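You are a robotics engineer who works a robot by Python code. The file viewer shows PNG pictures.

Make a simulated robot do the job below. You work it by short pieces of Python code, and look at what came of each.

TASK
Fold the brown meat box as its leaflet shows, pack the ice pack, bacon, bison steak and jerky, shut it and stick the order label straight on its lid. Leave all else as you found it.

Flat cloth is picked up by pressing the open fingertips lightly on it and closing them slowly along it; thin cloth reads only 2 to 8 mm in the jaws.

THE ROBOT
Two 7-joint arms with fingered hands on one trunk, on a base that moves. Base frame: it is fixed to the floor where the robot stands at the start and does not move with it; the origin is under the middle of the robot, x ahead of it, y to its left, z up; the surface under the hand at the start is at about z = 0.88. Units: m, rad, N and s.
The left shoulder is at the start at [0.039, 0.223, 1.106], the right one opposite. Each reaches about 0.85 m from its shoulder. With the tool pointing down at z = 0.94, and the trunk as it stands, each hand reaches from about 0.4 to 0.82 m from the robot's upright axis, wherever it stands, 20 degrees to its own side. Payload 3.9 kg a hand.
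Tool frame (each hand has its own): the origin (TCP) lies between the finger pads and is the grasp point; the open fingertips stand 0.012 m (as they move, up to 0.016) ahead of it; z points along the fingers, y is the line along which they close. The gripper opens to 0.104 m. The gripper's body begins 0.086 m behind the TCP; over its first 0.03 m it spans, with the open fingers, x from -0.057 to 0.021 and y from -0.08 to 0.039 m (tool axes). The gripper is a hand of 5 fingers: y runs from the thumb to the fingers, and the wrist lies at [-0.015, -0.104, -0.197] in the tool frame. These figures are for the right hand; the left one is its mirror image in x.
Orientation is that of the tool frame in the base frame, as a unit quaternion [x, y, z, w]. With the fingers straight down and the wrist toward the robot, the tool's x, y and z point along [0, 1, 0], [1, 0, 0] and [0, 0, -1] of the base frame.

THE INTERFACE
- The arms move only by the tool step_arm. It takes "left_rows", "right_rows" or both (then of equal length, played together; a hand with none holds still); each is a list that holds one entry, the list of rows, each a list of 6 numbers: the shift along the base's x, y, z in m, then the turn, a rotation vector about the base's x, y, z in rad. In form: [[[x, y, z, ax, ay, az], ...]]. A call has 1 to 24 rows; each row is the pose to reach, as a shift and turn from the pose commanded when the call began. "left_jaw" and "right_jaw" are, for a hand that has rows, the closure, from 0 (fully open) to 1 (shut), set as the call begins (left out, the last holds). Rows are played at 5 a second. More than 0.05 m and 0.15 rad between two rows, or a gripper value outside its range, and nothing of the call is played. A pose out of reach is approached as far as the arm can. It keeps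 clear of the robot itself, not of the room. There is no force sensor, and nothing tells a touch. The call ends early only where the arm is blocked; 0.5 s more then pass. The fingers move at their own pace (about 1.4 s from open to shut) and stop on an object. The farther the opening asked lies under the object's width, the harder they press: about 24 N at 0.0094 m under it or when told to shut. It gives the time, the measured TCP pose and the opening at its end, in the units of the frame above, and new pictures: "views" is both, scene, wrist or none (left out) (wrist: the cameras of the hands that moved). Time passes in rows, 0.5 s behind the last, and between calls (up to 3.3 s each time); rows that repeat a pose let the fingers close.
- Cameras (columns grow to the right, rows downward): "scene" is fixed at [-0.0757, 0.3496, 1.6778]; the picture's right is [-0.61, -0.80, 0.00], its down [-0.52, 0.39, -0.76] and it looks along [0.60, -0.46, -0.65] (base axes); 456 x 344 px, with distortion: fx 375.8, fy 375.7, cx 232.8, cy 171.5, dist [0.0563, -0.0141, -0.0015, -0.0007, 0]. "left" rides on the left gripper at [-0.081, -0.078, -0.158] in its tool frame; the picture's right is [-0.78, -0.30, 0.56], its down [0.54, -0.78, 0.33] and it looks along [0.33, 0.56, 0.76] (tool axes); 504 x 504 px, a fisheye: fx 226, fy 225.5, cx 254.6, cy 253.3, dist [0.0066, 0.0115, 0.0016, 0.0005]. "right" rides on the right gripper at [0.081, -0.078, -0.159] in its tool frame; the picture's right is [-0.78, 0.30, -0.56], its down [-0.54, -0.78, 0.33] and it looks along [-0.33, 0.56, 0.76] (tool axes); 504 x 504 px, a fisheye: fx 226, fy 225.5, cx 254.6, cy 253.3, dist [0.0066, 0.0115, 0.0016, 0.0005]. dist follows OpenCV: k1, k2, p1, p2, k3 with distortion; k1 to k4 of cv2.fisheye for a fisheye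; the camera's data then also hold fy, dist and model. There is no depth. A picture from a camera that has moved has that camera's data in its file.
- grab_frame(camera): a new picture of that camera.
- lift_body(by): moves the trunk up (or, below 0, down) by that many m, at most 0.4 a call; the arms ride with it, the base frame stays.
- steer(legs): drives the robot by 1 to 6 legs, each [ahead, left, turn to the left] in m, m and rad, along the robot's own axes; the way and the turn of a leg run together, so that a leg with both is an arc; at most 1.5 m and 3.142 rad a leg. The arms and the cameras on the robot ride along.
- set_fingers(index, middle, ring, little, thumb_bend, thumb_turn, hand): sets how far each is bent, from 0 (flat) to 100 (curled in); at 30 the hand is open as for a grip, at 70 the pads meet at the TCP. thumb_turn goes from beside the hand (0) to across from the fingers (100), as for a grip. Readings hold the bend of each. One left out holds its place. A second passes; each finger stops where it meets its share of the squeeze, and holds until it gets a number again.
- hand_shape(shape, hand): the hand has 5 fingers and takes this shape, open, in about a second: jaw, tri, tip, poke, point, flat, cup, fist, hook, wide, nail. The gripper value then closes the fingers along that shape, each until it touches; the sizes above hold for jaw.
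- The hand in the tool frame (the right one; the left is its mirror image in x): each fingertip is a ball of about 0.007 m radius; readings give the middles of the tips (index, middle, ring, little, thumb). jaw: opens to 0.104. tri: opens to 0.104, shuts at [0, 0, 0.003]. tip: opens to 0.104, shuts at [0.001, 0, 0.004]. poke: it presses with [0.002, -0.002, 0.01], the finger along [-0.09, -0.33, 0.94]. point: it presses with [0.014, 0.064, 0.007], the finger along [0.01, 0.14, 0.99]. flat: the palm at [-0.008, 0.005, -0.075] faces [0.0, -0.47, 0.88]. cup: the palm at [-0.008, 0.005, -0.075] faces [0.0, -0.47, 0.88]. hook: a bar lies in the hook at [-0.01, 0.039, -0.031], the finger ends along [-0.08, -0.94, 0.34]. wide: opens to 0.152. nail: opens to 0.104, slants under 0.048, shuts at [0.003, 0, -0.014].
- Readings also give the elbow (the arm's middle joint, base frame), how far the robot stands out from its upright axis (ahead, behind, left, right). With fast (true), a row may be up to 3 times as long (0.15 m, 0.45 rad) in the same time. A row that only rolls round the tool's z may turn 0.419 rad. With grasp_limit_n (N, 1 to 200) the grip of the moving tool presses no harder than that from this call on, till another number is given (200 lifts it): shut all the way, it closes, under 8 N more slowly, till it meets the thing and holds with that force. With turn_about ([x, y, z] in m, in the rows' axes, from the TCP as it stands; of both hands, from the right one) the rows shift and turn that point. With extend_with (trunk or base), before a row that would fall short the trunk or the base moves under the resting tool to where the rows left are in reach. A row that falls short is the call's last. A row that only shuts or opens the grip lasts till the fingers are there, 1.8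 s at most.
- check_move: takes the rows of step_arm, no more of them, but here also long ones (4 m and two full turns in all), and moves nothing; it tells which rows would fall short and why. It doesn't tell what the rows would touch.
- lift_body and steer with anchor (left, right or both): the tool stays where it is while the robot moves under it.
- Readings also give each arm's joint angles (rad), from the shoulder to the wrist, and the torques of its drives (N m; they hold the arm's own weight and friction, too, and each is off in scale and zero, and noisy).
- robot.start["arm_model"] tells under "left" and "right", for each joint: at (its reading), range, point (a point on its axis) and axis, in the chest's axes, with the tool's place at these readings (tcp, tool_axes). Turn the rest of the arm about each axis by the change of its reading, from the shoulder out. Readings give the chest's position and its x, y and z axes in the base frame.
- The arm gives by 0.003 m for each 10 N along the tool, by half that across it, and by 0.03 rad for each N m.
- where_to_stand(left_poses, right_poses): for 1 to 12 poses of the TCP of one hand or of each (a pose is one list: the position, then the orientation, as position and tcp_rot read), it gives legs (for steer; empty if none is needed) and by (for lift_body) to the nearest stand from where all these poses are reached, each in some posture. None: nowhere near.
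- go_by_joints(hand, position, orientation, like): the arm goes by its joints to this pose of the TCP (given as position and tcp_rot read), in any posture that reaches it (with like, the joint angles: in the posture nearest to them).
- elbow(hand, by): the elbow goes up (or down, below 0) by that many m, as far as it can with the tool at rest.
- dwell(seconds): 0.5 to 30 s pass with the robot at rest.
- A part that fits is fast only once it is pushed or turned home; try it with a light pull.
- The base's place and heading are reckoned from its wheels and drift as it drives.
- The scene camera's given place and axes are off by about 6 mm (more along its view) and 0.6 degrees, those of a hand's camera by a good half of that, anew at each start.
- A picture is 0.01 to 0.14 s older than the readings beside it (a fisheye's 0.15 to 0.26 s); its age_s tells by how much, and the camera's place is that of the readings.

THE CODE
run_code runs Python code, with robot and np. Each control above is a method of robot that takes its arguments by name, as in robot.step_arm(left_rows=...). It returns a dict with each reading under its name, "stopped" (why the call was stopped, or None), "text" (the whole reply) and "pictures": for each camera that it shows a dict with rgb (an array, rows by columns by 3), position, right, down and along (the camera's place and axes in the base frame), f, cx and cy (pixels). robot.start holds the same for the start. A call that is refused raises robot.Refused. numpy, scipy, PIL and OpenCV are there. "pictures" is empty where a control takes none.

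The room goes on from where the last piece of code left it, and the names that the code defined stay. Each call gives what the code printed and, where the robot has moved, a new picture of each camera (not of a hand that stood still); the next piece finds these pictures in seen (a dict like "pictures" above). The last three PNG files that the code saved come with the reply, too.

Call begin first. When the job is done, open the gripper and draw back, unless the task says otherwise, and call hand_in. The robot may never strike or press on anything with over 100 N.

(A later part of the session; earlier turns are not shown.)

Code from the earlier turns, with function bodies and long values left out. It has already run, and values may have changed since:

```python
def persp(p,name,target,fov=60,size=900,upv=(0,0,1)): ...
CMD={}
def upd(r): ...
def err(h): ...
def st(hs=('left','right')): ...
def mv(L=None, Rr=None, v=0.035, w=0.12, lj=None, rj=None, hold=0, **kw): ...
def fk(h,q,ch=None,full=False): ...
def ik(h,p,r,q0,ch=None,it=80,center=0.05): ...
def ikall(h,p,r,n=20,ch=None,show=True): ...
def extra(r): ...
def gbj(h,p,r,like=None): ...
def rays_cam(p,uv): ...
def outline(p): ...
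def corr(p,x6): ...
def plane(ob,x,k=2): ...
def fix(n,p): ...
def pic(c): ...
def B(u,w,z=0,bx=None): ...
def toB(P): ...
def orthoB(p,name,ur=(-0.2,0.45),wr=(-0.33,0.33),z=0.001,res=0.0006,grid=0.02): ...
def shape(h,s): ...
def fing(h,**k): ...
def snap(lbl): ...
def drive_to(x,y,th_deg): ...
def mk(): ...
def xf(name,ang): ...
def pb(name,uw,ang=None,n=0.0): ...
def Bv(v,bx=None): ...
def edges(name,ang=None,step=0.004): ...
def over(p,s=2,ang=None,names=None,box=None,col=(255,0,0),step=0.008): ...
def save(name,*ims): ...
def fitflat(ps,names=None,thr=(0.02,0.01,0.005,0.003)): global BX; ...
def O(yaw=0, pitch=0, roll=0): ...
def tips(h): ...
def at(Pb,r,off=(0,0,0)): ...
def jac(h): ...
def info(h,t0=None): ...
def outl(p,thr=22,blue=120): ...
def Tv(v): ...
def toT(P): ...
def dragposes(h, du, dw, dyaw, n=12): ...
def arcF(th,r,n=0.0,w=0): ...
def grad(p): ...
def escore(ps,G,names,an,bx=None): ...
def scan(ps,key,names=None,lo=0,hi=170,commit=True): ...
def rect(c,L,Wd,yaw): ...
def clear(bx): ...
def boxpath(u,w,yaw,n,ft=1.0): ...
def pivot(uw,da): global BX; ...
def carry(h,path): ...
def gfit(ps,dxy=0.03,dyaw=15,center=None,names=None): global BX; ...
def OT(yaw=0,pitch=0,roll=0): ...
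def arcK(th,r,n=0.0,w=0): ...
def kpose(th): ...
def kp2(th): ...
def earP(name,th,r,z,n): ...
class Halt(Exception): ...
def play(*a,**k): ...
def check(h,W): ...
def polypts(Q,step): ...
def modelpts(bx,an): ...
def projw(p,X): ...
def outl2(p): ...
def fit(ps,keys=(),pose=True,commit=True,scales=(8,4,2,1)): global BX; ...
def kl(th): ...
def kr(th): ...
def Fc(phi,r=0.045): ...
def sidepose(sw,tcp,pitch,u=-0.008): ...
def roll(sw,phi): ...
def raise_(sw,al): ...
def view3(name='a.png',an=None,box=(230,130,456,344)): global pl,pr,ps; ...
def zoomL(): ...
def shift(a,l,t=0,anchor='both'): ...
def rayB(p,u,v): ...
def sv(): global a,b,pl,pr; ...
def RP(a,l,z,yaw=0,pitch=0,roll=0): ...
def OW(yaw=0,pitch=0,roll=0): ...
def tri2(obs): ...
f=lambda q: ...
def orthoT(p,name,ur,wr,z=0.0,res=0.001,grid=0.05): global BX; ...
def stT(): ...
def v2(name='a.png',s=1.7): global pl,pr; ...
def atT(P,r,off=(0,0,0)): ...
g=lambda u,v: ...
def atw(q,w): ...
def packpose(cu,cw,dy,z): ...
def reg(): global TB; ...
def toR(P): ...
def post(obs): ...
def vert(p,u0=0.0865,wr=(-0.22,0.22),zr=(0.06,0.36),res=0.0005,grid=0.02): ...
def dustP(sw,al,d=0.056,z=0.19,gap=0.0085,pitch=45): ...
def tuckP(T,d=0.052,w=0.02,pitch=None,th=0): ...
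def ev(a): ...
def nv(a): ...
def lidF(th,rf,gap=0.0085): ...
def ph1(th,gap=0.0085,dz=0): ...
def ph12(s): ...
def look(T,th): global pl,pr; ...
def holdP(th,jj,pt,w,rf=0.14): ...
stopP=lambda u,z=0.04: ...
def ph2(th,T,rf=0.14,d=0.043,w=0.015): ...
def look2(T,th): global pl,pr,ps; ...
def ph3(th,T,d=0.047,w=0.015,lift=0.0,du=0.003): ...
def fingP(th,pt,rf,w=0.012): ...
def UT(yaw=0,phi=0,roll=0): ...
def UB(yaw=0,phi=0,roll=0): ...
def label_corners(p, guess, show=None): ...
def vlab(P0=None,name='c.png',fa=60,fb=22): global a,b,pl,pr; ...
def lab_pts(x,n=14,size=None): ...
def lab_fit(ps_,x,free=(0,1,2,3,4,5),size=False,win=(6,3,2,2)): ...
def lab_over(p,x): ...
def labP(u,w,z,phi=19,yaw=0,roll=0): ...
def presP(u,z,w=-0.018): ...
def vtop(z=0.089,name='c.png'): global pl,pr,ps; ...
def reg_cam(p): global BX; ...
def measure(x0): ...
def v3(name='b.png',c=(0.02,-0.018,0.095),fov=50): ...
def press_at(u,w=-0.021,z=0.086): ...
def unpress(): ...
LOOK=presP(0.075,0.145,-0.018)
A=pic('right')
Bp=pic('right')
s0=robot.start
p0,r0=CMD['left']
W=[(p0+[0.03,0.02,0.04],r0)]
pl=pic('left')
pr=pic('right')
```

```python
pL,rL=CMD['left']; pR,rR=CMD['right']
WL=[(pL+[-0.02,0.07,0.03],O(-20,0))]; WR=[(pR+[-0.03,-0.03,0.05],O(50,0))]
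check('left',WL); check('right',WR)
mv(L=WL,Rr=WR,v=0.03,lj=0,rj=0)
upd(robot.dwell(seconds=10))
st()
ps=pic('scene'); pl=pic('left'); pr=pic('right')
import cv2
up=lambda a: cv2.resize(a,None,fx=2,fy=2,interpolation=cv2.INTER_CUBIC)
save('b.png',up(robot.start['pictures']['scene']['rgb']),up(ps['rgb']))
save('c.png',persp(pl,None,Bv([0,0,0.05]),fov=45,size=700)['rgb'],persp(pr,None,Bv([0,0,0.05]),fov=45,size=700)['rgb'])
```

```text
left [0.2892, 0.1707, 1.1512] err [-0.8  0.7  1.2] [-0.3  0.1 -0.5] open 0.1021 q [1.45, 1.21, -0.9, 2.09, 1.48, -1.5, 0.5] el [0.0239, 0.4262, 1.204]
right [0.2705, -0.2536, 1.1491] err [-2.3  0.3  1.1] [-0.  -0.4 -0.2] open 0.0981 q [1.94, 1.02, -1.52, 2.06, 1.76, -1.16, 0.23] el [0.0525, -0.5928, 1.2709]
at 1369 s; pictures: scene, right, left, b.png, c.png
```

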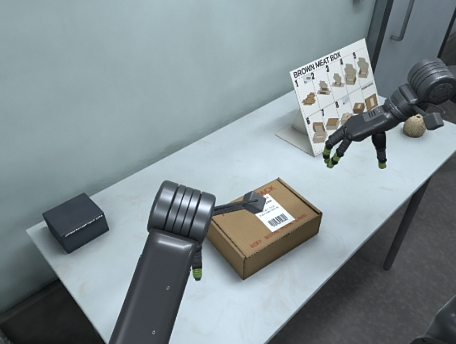

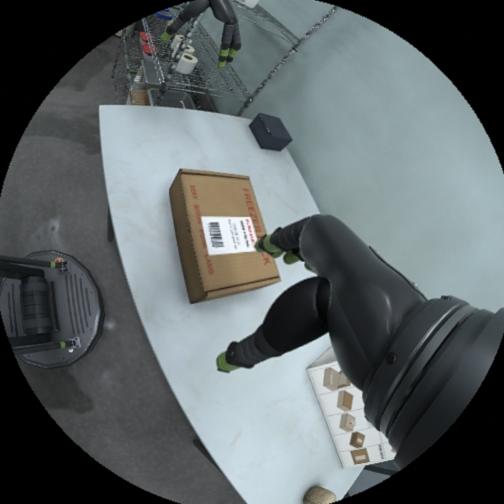

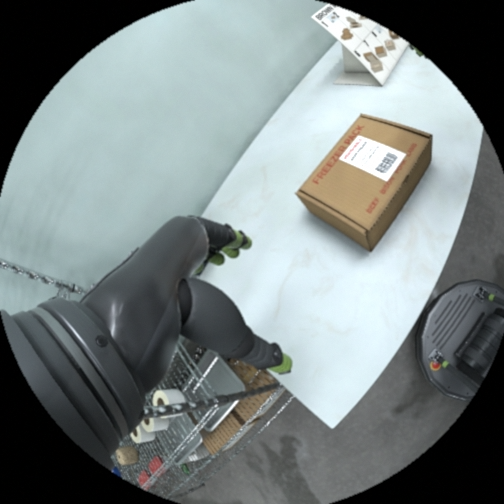

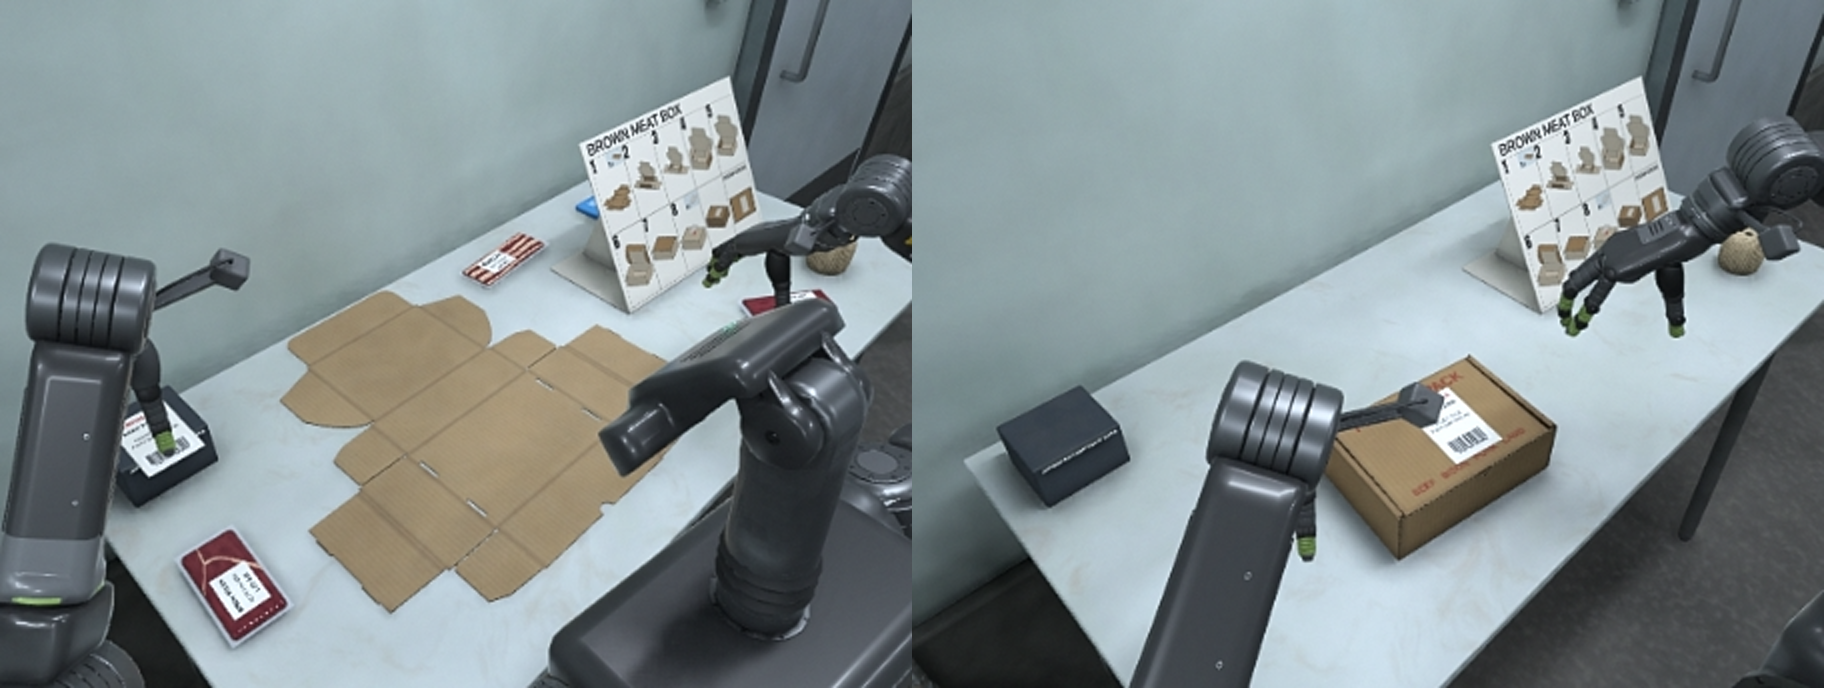

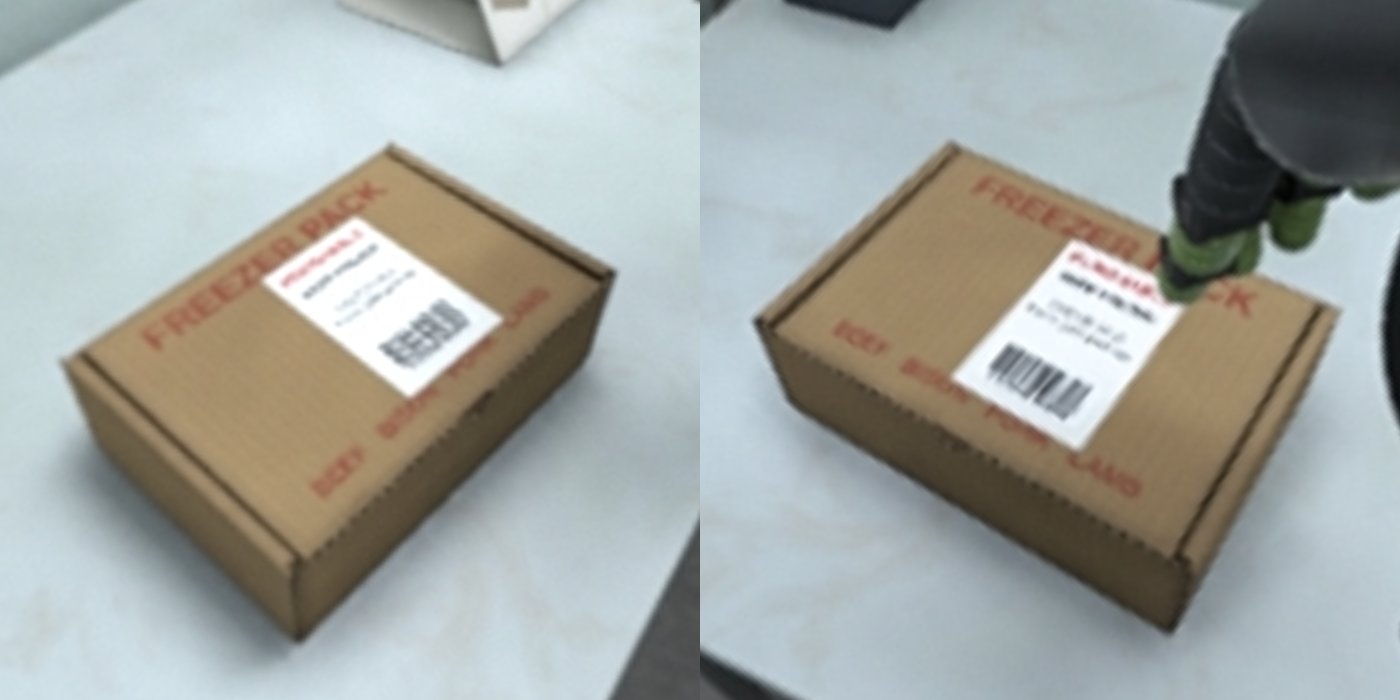

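Request:
hand_in()

```text
Handed in.
```

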